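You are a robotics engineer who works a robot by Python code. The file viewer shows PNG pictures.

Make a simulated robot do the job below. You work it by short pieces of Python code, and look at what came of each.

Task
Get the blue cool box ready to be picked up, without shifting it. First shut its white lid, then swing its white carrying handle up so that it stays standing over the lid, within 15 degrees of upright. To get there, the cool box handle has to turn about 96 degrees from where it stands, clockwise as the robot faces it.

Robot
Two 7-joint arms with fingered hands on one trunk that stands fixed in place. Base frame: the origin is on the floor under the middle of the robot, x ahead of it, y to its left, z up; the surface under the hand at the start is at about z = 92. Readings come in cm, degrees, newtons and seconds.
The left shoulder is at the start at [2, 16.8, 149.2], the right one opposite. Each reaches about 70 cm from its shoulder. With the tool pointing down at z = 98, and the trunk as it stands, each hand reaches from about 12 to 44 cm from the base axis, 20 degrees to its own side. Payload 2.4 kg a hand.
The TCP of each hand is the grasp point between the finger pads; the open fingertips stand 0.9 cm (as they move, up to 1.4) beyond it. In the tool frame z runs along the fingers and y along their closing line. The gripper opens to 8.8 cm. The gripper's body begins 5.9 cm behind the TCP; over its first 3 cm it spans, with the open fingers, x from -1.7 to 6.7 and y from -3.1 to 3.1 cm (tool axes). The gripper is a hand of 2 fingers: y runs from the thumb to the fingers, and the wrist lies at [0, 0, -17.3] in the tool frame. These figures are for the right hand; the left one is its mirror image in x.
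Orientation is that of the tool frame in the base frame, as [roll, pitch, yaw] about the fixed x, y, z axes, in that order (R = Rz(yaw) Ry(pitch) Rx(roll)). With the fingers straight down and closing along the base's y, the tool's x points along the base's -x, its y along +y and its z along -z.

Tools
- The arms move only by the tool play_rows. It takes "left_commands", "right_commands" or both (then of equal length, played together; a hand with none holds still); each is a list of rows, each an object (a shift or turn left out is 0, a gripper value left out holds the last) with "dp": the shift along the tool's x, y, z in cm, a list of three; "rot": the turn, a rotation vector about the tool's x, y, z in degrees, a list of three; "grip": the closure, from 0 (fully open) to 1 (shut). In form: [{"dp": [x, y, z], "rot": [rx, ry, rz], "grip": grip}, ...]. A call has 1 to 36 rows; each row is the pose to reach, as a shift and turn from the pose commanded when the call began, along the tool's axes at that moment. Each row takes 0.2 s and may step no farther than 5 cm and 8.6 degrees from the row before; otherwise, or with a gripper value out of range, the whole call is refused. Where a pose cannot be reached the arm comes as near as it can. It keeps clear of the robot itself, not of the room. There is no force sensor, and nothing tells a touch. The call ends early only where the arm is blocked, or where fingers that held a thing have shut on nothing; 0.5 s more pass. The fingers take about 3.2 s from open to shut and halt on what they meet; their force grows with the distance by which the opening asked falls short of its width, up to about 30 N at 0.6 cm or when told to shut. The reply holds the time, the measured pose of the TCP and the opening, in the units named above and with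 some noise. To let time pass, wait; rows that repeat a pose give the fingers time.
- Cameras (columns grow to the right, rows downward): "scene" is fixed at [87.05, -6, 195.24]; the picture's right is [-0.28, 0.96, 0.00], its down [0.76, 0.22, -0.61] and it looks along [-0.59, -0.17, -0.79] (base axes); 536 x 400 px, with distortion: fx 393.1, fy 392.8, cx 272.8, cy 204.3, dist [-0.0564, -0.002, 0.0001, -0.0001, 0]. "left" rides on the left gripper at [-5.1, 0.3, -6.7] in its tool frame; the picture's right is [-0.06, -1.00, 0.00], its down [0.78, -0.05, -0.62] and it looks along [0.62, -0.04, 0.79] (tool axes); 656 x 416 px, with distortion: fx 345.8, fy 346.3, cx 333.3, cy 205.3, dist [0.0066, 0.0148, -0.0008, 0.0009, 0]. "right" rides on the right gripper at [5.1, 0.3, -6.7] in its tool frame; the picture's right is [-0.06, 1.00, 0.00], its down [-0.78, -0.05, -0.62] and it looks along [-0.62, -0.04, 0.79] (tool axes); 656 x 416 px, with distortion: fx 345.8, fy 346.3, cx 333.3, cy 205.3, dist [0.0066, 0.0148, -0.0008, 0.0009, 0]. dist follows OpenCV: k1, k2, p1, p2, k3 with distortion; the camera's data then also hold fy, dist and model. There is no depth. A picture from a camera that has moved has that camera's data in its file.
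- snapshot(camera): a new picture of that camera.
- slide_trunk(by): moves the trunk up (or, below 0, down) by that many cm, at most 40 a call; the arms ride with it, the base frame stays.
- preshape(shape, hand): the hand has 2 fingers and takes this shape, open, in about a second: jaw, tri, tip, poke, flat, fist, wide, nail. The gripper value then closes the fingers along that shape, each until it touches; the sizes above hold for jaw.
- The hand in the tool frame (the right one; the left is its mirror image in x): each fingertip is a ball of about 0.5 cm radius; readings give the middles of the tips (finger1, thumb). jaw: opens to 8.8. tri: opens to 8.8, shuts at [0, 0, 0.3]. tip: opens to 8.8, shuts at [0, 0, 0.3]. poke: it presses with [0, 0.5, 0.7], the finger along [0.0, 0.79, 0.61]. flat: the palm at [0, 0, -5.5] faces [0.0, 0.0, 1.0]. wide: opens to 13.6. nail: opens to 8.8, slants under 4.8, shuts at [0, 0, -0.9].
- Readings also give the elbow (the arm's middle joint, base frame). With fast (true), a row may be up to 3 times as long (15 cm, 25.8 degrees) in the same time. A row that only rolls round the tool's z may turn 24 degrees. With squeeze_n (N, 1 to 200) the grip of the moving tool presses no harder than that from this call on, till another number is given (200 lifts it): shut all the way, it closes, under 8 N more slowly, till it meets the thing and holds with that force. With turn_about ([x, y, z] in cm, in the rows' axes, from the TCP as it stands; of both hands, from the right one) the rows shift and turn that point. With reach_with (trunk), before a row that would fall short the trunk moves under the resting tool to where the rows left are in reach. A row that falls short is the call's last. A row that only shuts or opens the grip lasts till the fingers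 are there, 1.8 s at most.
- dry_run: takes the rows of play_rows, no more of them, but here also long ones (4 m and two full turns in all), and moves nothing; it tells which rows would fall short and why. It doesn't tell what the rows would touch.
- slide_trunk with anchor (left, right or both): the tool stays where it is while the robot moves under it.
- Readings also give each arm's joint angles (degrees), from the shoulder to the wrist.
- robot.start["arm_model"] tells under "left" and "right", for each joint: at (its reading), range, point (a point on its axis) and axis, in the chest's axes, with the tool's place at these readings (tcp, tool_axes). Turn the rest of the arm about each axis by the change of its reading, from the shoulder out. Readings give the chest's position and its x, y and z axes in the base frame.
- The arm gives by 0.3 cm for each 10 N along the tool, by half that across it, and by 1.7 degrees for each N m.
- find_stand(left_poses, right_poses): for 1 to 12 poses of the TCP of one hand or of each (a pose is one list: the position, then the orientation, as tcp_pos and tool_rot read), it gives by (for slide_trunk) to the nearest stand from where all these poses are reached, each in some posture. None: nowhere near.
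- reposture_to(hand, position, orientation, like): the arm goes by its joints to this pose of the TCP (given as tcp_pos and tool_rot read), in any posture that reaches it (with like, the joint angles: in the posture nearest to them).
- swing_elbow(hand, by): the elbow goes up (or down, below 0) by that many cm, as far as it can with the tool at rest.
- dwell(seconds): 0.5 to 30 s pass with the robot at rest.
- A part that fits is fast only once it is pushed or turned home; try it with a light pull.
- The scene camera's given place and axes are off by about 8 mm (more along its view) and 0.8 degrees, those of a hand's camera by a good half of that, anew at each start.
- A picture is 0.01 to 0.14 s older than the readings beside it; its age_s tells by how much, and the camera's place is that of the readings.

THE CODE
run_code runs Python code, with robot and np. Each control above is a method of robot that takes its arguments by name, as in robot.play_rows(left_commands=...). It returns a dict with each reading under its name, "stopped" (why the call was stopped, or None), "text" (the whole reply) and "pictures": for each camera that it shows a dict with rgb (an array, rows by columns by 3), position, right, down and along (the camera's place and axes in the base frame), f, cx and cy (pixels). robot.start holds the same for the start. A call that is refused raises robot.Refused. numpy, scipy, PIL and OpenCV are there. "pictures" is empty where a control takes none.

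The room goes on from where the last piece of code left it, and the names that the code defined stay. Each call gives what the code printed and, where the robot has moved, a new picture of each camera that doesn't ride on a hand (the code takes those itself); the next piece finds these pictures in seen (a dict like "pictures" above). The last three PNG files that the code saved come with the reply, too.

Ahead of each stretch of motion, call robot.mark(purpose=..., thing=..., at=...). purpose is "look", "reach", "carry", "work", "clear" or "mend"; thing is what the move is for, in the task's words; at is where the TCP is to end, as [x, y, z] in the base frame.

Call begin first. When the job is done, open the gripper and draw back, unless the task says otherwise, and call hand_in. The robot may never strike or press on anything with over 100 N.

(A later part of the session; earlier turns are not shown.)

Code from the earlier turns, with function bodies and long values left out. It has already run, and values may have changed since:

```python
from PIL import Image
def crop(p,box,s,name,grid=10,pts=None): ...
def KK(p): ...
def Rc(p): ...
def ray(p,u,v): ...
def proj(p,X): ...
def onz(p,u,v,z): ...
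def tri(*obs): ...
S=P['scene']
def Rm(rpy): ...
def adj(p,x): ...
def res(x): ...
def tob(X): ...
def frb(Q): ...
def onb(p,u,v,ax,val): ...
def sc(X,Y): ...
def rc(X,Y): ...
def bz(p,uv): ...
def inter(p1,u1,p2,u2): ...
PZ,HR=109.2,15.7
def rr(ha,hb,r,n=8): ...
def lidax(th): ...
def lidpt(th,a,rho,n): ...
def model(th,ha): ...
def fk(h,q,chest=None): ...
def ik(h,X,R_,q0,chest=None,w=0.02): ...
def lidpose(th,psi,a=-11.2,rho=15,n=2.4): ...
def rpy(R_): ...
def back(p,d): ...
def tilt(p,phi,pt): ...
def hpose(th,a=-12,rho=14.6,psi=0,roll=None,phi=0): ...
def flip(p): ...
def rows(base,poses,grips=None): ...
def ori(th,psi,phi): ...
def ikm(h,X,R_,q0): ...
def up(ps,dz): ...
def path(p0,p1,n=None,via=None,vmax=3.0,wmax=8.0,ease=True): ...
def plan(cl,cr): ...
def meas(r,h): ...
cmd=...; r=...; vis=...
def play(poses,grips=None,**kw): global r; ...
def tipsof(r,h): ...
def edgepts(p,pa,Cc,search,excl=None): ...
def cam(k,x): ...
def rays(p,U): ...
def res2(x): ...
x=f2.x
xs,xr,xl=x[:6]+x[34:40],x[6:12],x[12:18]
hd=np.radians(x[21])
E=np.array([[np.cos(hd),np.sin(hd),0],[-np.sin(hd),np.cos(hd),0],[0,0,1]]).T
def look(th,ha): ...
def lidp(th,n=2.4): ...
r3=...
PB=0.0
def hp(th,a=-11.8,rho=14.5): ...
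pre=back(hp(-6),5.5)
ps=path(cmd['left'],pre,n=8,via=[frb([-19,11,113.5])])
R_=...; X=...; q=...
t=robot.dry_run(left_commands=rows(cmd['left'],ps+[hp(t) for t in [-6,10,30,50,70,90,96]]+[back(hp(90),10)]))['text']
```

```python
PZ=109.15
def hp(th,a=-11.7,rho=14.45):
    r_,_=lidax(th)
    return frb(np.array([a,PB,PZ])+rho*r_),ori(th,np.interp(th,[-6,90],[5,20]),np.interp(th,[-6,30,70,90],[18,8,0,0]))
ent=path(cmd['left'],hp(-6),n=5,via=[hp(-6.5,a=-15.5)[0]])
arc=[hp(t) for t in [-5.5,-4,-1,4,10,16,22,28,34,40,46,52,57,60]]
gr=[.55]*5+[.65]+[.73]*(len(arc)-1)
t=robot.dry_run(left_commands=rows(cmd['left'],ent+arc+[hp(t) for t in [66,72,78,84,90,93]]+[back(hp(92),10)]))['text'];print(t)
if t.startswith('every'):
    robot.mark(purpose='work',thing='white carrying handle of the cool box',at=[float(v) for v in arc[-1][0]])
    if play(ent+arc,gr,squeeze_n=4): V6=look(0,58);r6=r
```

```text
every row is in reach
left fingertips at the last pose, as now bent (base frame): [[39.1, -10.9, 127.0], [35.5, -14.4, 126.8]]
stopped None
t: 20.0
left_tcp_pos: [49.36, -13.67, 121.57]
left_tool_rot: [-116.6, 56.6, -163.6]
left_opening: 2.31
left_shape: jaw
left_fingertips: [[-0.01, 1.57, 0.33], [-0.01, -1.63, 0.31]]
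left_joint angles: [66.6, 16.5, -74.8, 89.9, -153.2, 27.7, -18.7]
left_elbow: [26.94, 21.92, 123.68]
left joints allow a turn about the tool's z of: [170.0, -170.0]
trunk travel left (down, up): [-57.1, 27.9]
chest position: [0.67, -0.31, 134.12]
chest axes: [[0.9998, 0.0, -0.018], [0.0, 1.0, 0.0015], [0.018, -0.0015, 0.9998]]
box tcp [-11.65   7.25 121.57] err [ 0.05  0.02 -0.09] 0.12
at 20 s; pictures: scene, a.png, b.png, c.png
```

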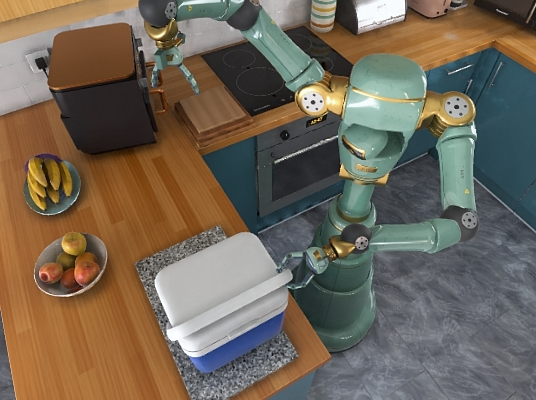

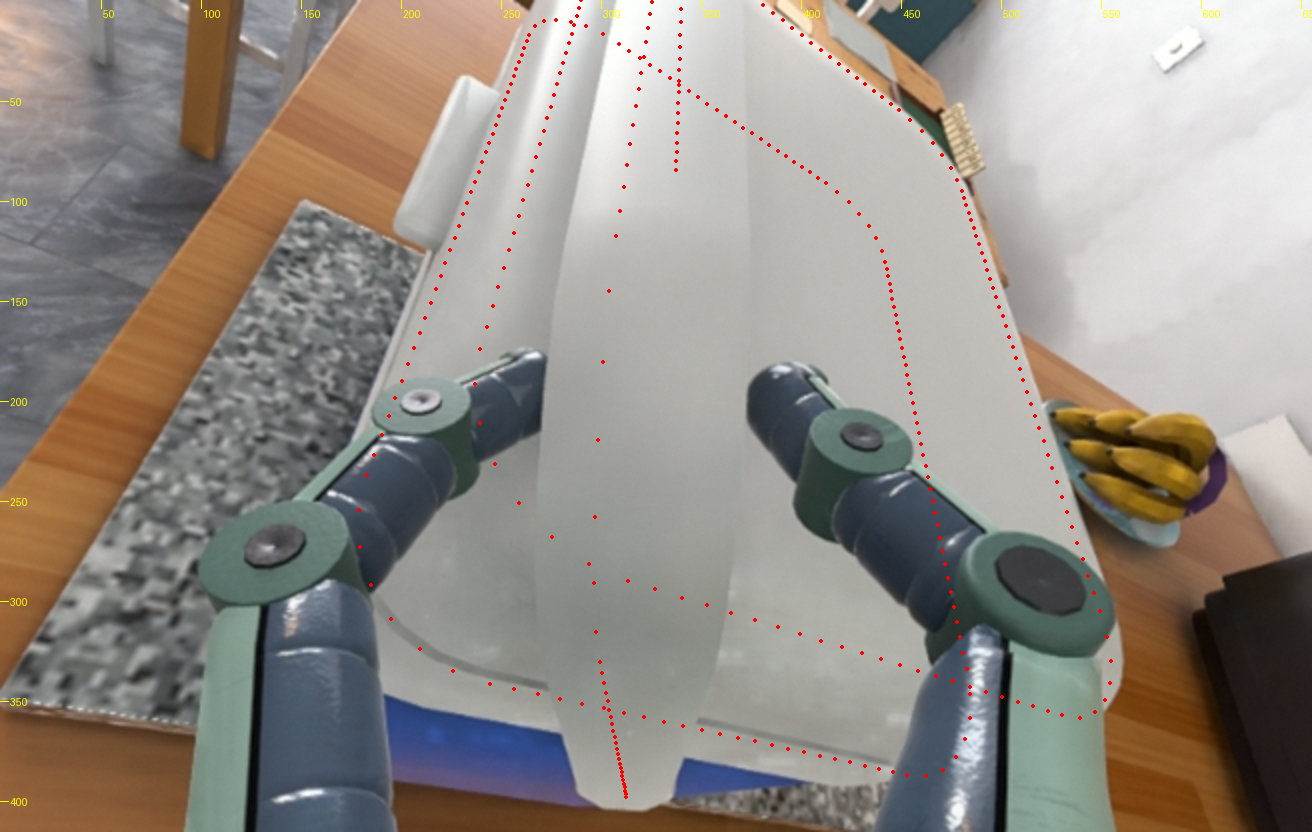

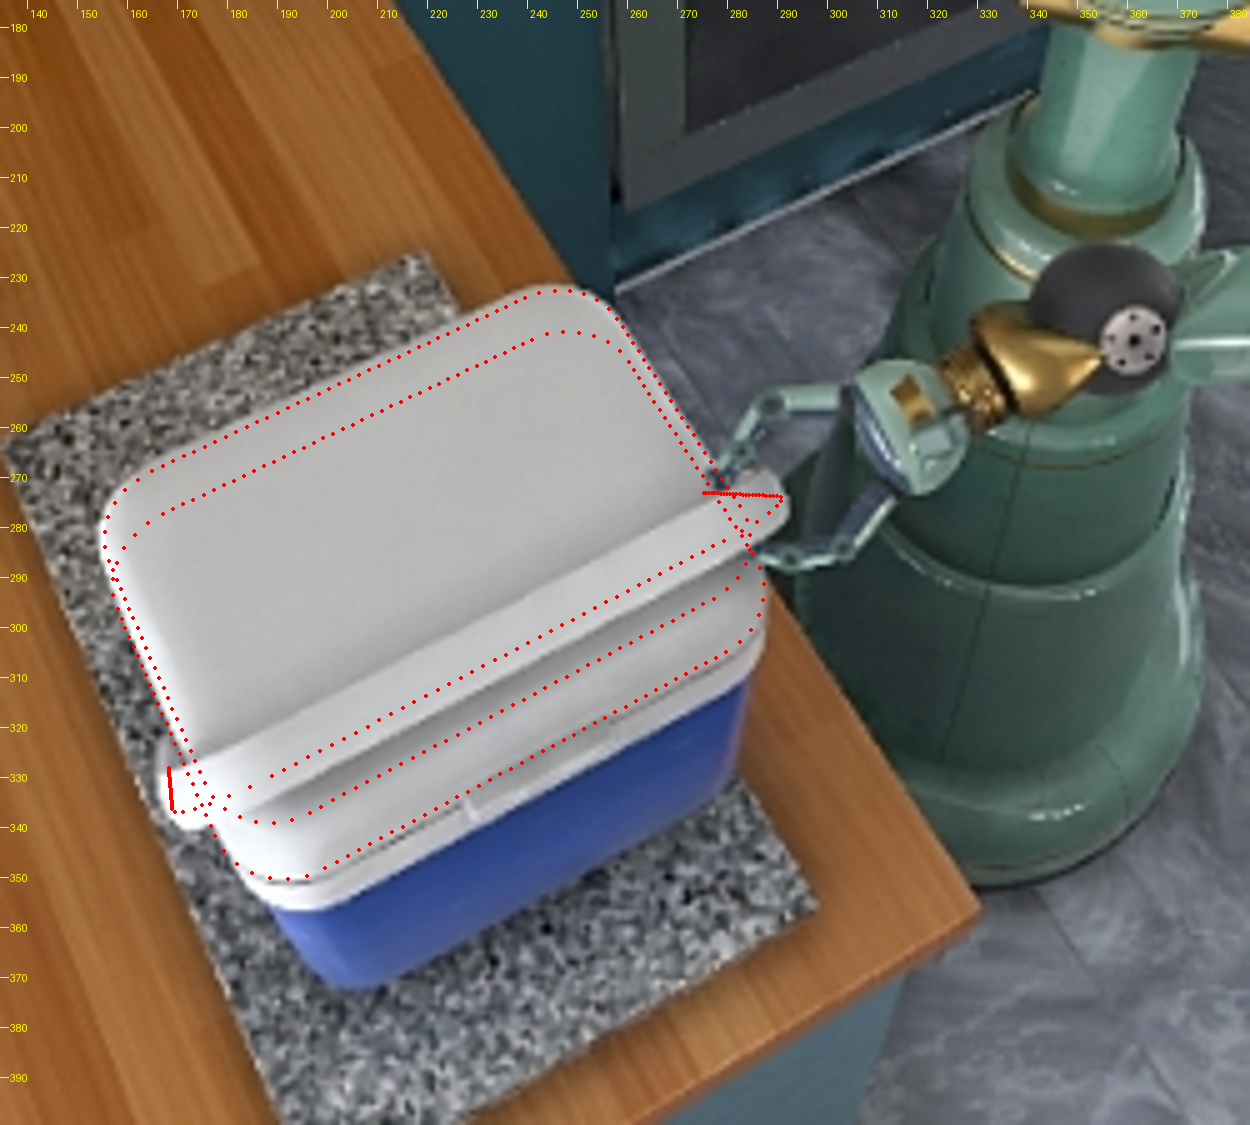

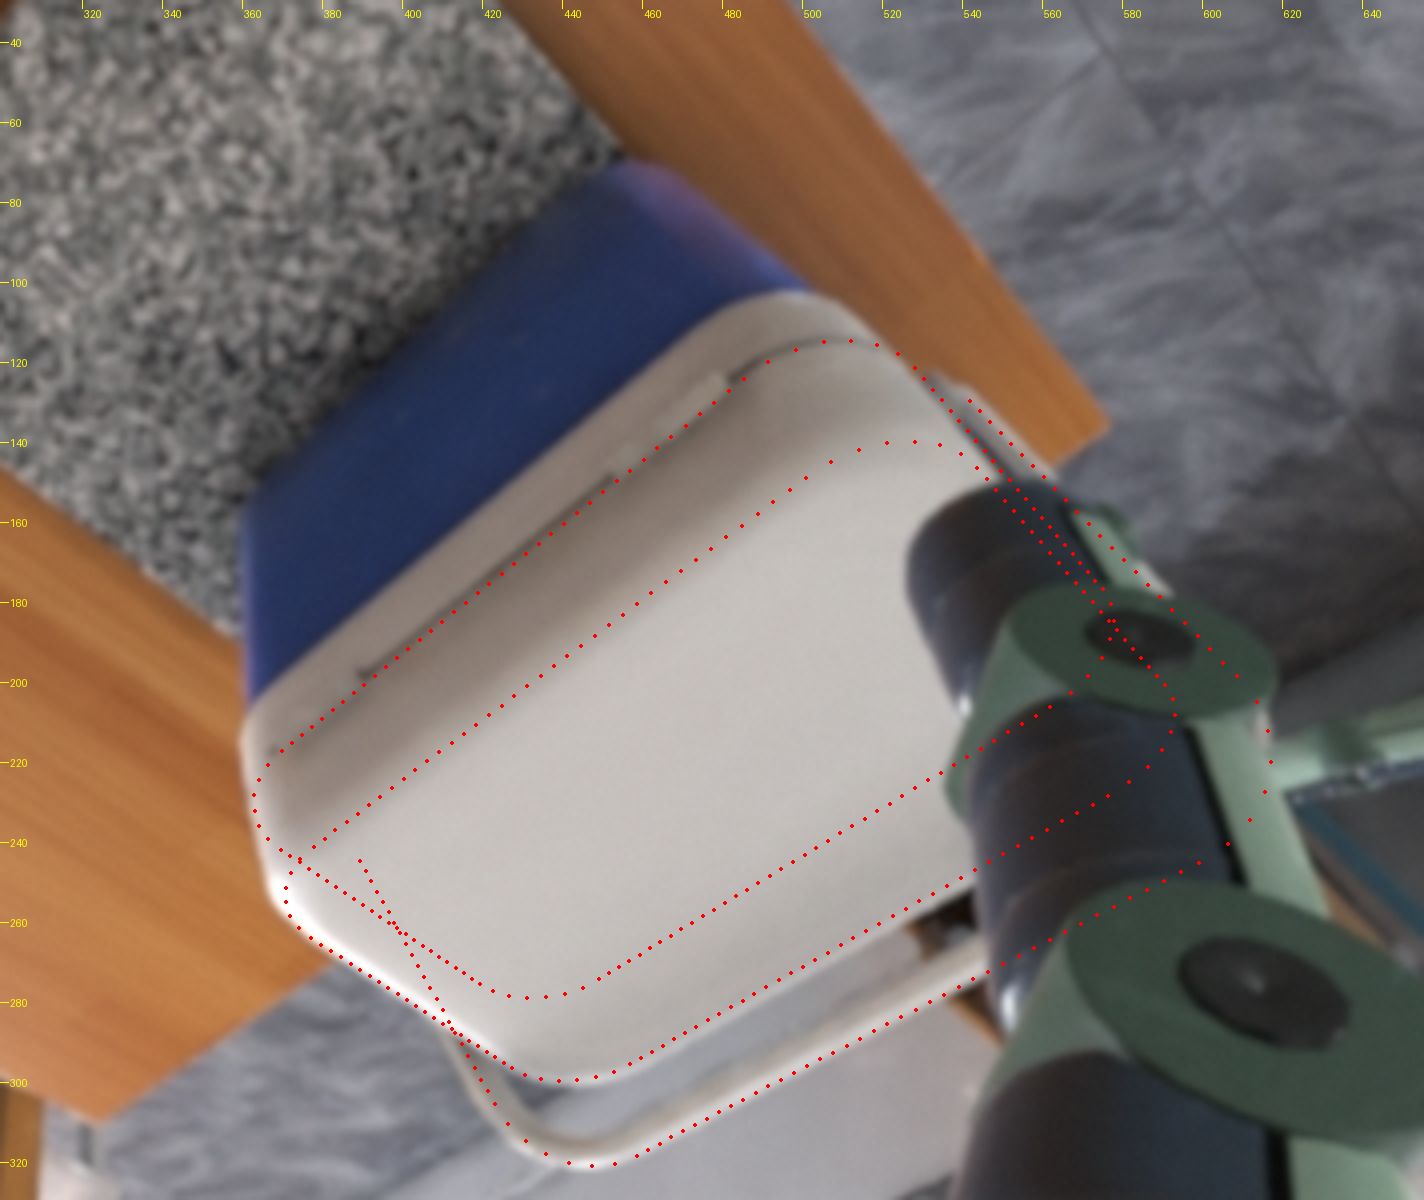

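```python
arc=[hp(t) for t in [63,68,74,80,85,88.5,90.5,90.5]]
robot.mark(purpose='work',thing='white carrying handle of the cool box',at=[float(v) for v in arc[-1][0]])
if play(arc,[.73]*7+[.5],squeeze_n=200): V7=look(0,90);r7=r
```

```text
stopped None
t: 22.0
left_tcp_pos: [44.21, -18.6, 123.57]
left_tool_rot: [179.1, 70.2, 134.3]
left_opening: 4.38
left_shape: jaw
left_fingertips: [[0.03, 2.75, 0.29], [0.03, -2.71, 0.34]]
left_joint angles: [77.0, 8.1, -84.4, 97.6, -161.6, 49.5, -26.1]
left_elbow: [28.69, 17.82, 127.72]
left joints allow a turn about the tool's z of: [180.0, -230.0]
trunk travel left (down, up): [-57.1, 27.9]
chest position: [0.85, -0.24, 134.11]
chest axes: [[0.9998, 0.0, -0.0179], [0.0, 1.0, 0.0017], [0.0179, -0.0017, 0.9998]]
box tcp [-1.1810e+01  1.2000e-01  1.2357e+02] err [-0.11  0.25 -0.03] 0.31
at 22 s; pictures: scene, a.png, b.png, c.png
```

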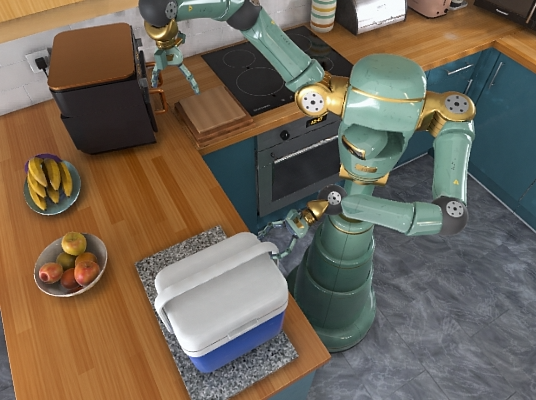

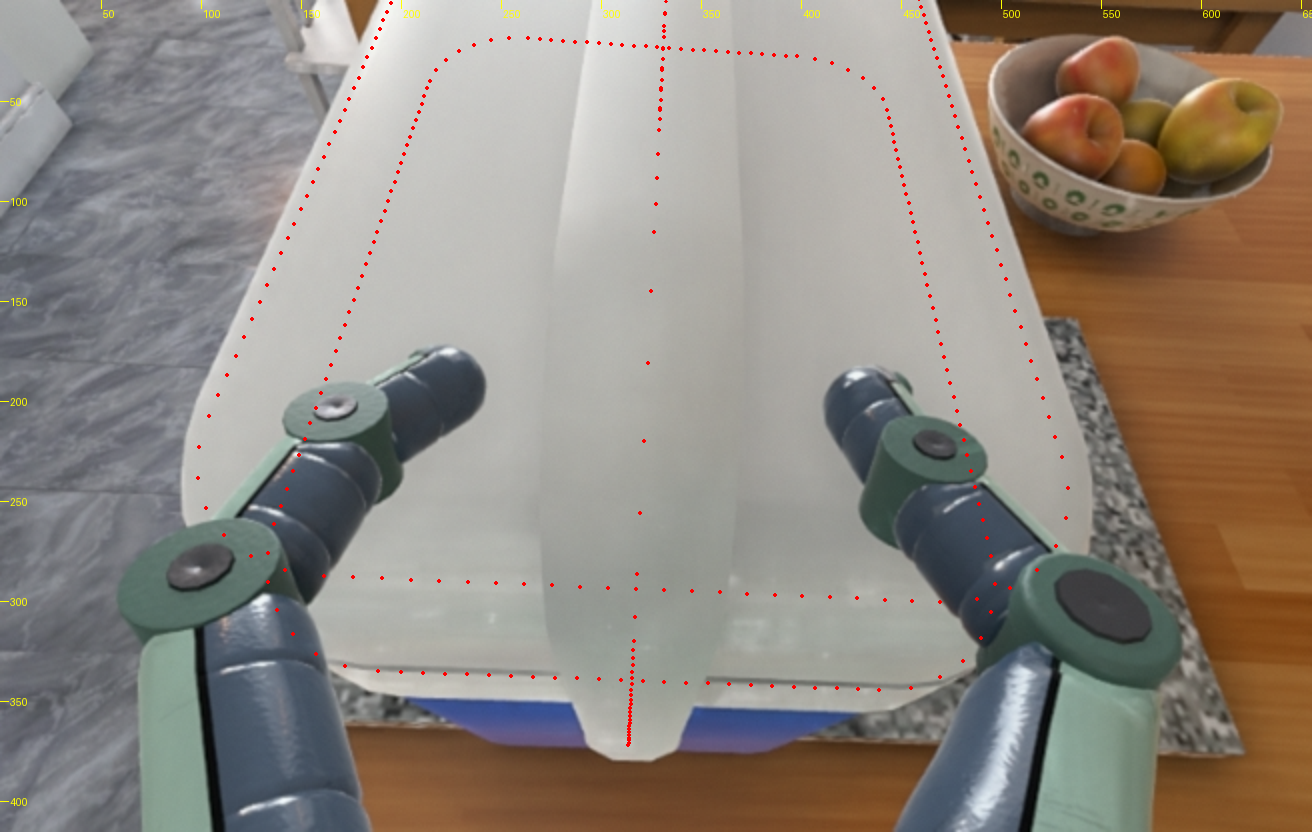

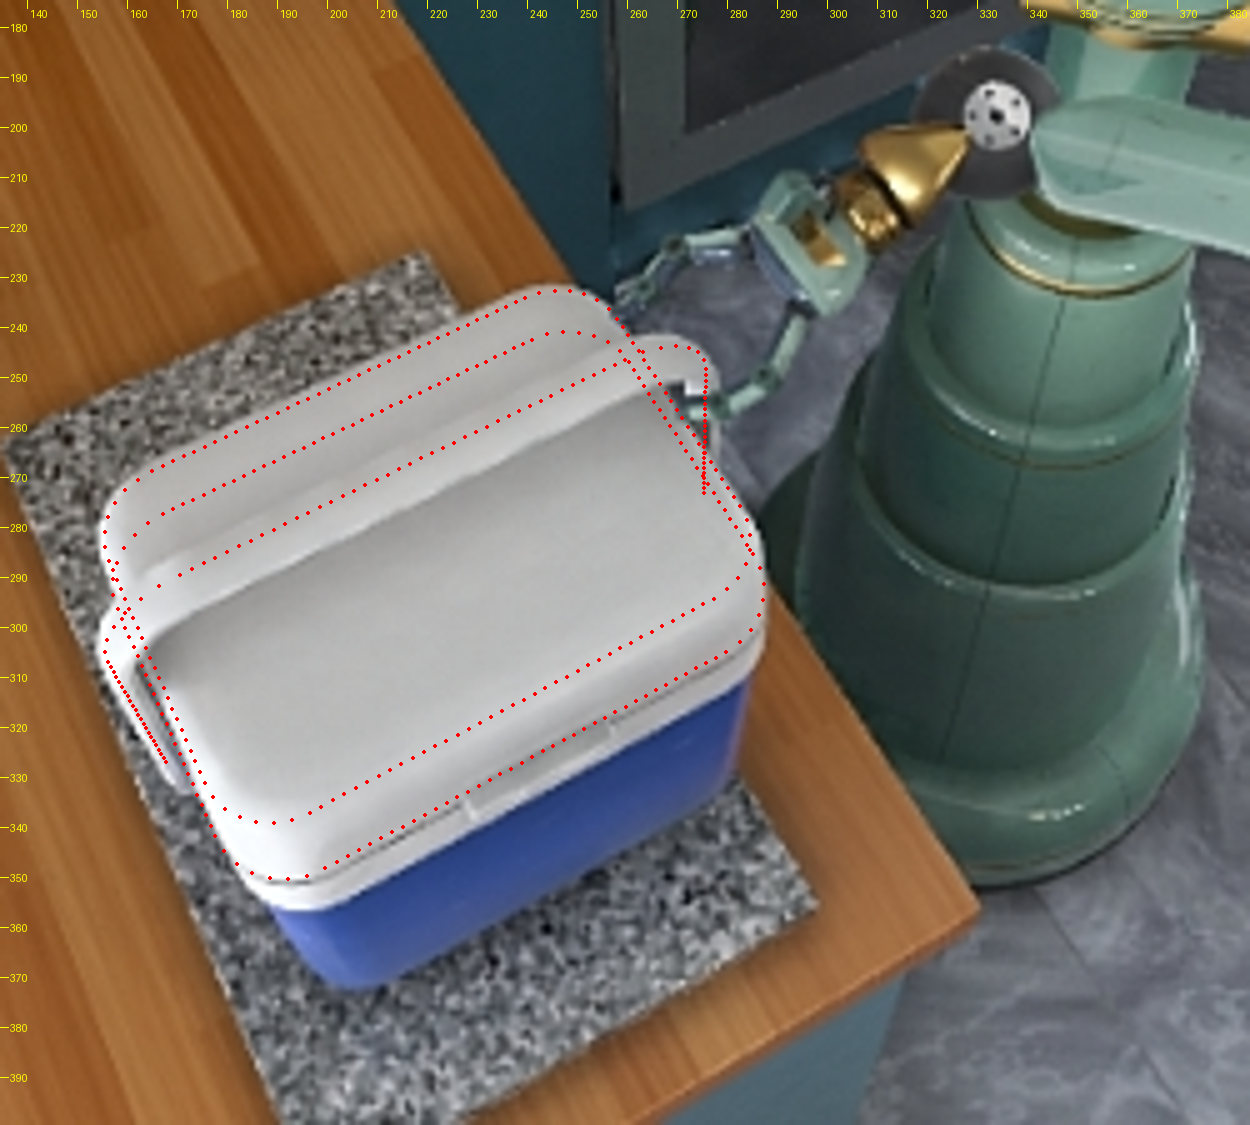

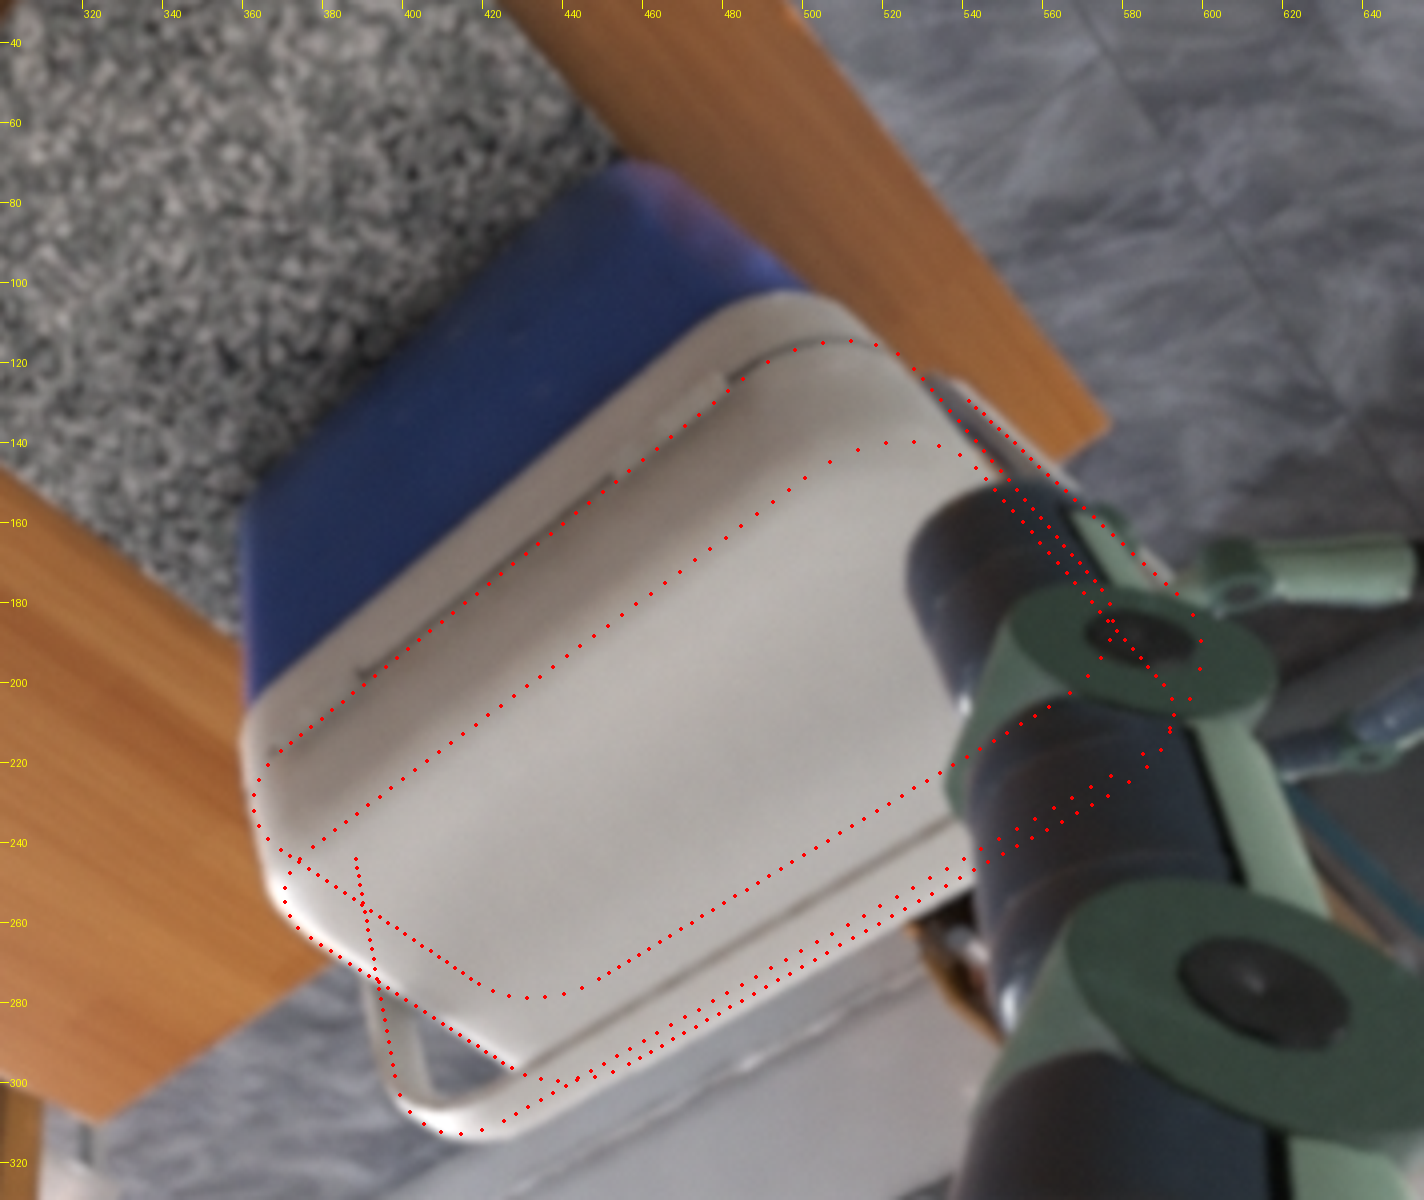

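```python
end=(frb([-24,2,130]),ori(90,28,0))
ps=path(cmd['left'],end,n=7,via=[back(cmd['left'],6)[0]])
robot.mark(purpose='clear',thing='white carrying handle of the cool box',at=[float(v) for v in end[0]])
if play(ps,0.0):
    V8=look(0,90)
    a=Image.fromarray(np.hstack([S['rgb'][160:400,115:335],V8[1]['rgb'][160:400,115:335]]));a.resize((a.width*3,a.height*3),Image.BICUBIC).save('c.png')
```

```text
stopped None
t: 23.9
left_tcp_pos: [37.07, -8.62, 130.04]
left_tool_rot: [179.8, 62.3, 134.8]
left_opening: 8.76
left_shape: jaw
left_fingertips: [[0.06, 4.9, 0.26], [0.0, -4.97, 0.29]]
left_joint angles: [87.5, 27.9, -77.1, 128.0, -138.4, 65.8, -27.9]
left_elbow: [27.62, 27.12, 133.22]
left joints allow a turn about the tool's z of: [210.0, -260.0]
trunk travel left (down, up): [-57.1, 27.9]
chest position: [0.8, -0.17, 134.15]
chest axes: [[0.9998, 0.0, -0.0177], [0.0, 1.0, 0.0012], [0.0177, -0.0012, 0.9998]]
box tcp [-23.91   2.13 130.04] err [0.09 0.13 0.04] 0.32
at 24 s; pictures: scene, a.png, b.png, c.png
```

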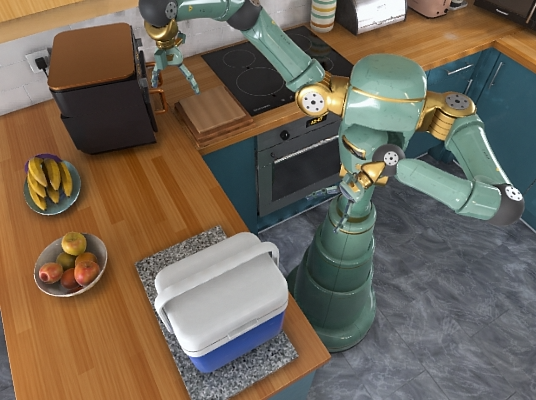

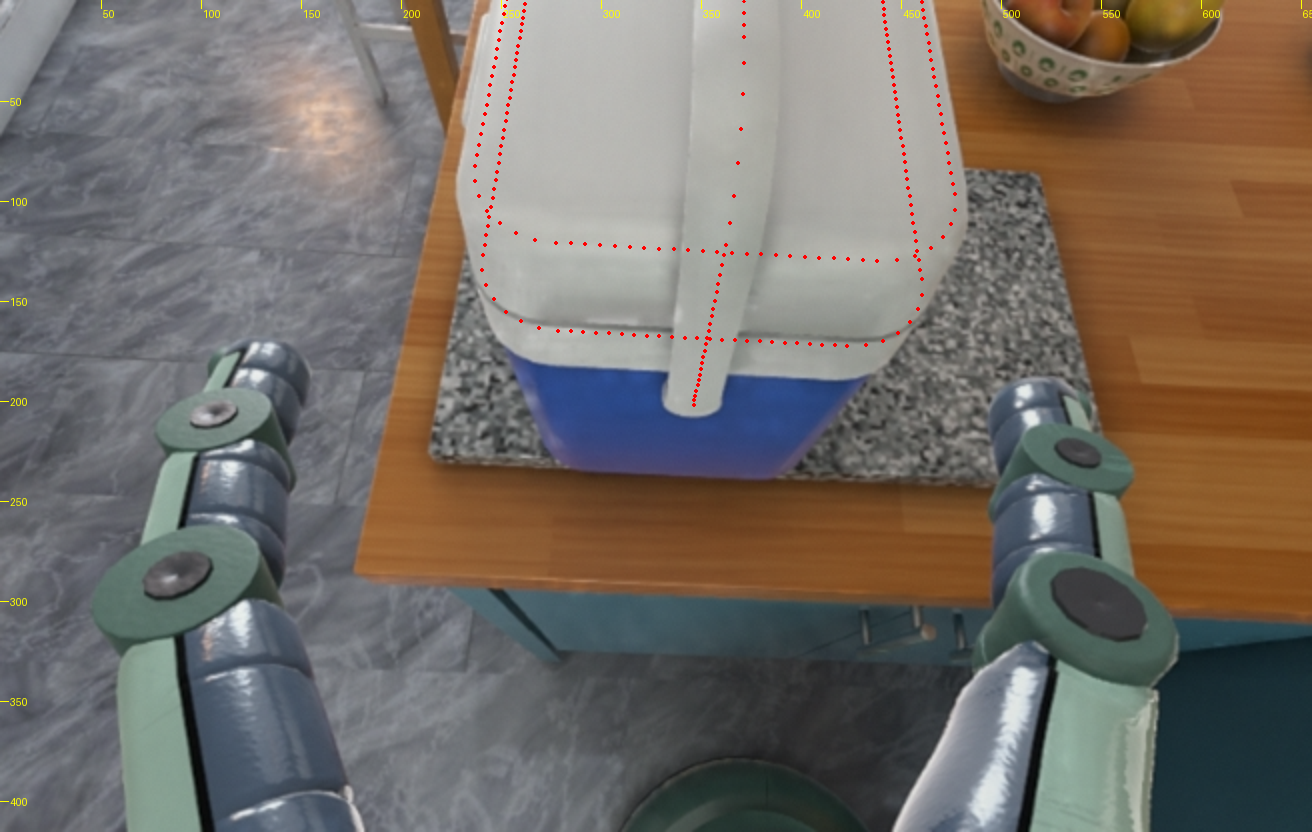

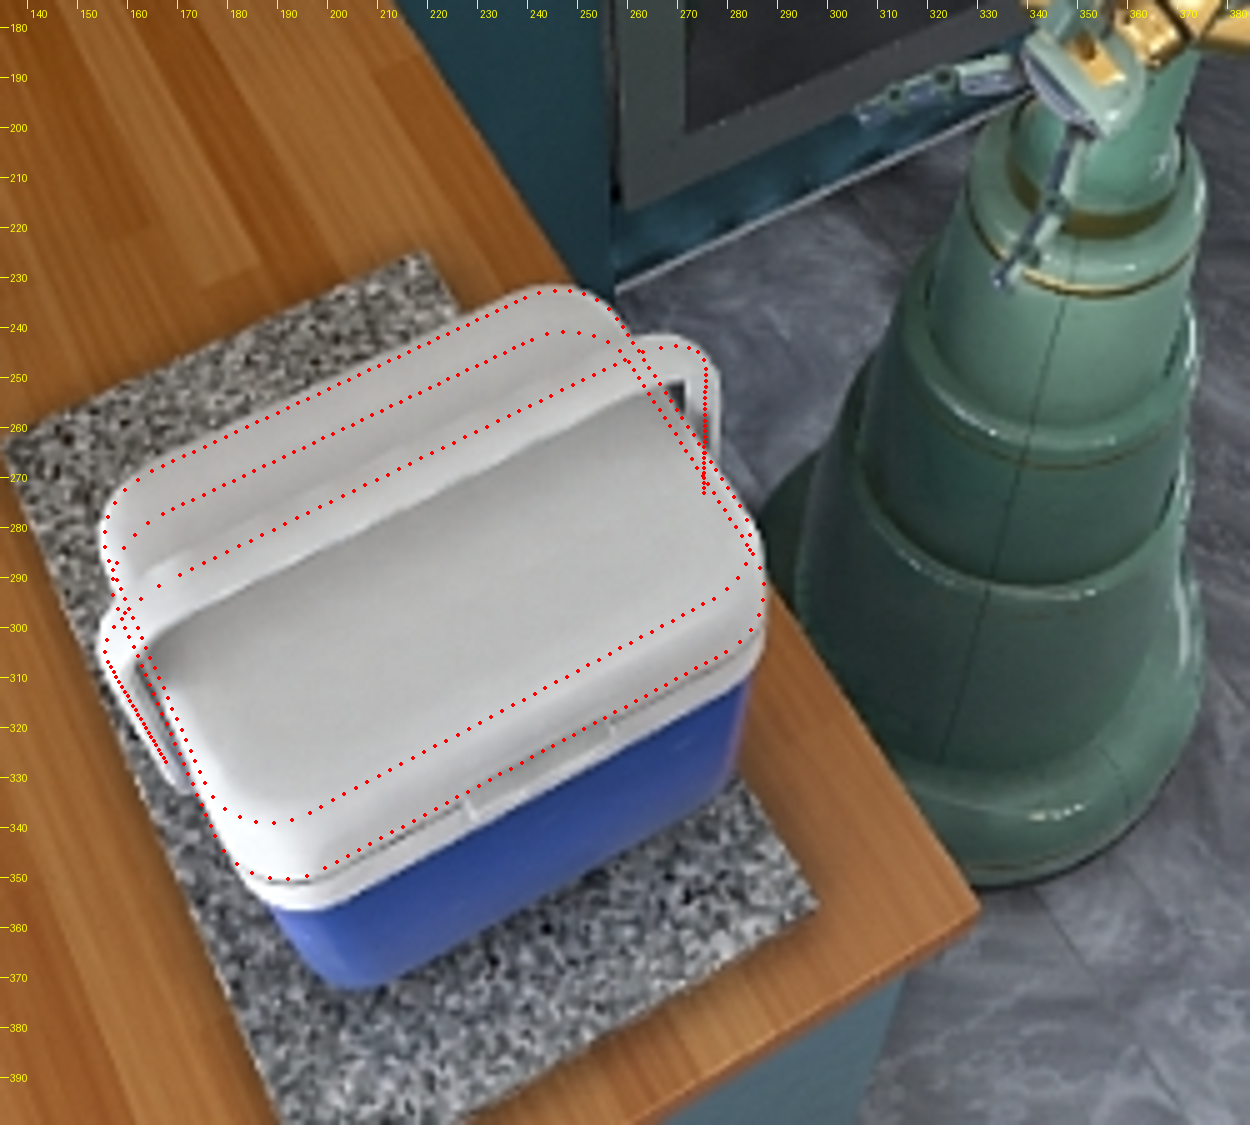

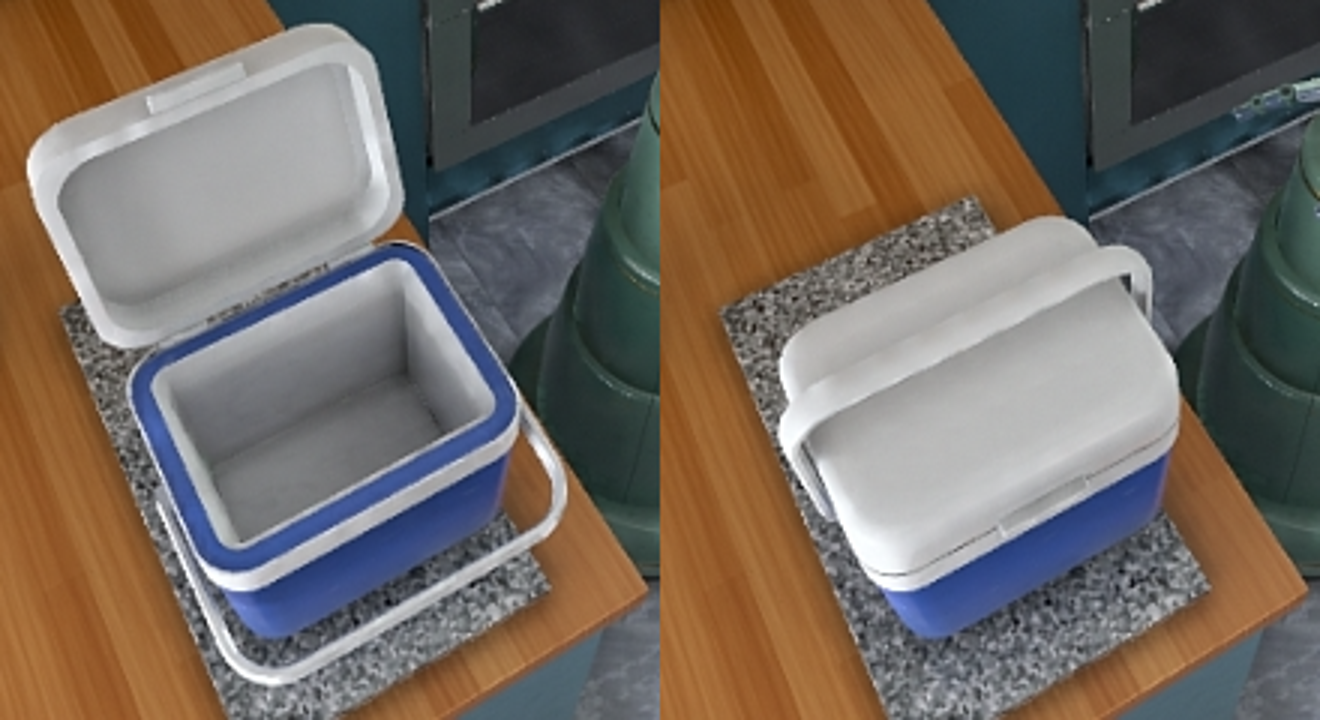

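Request:
hand_in()

```text
Handed in.
```

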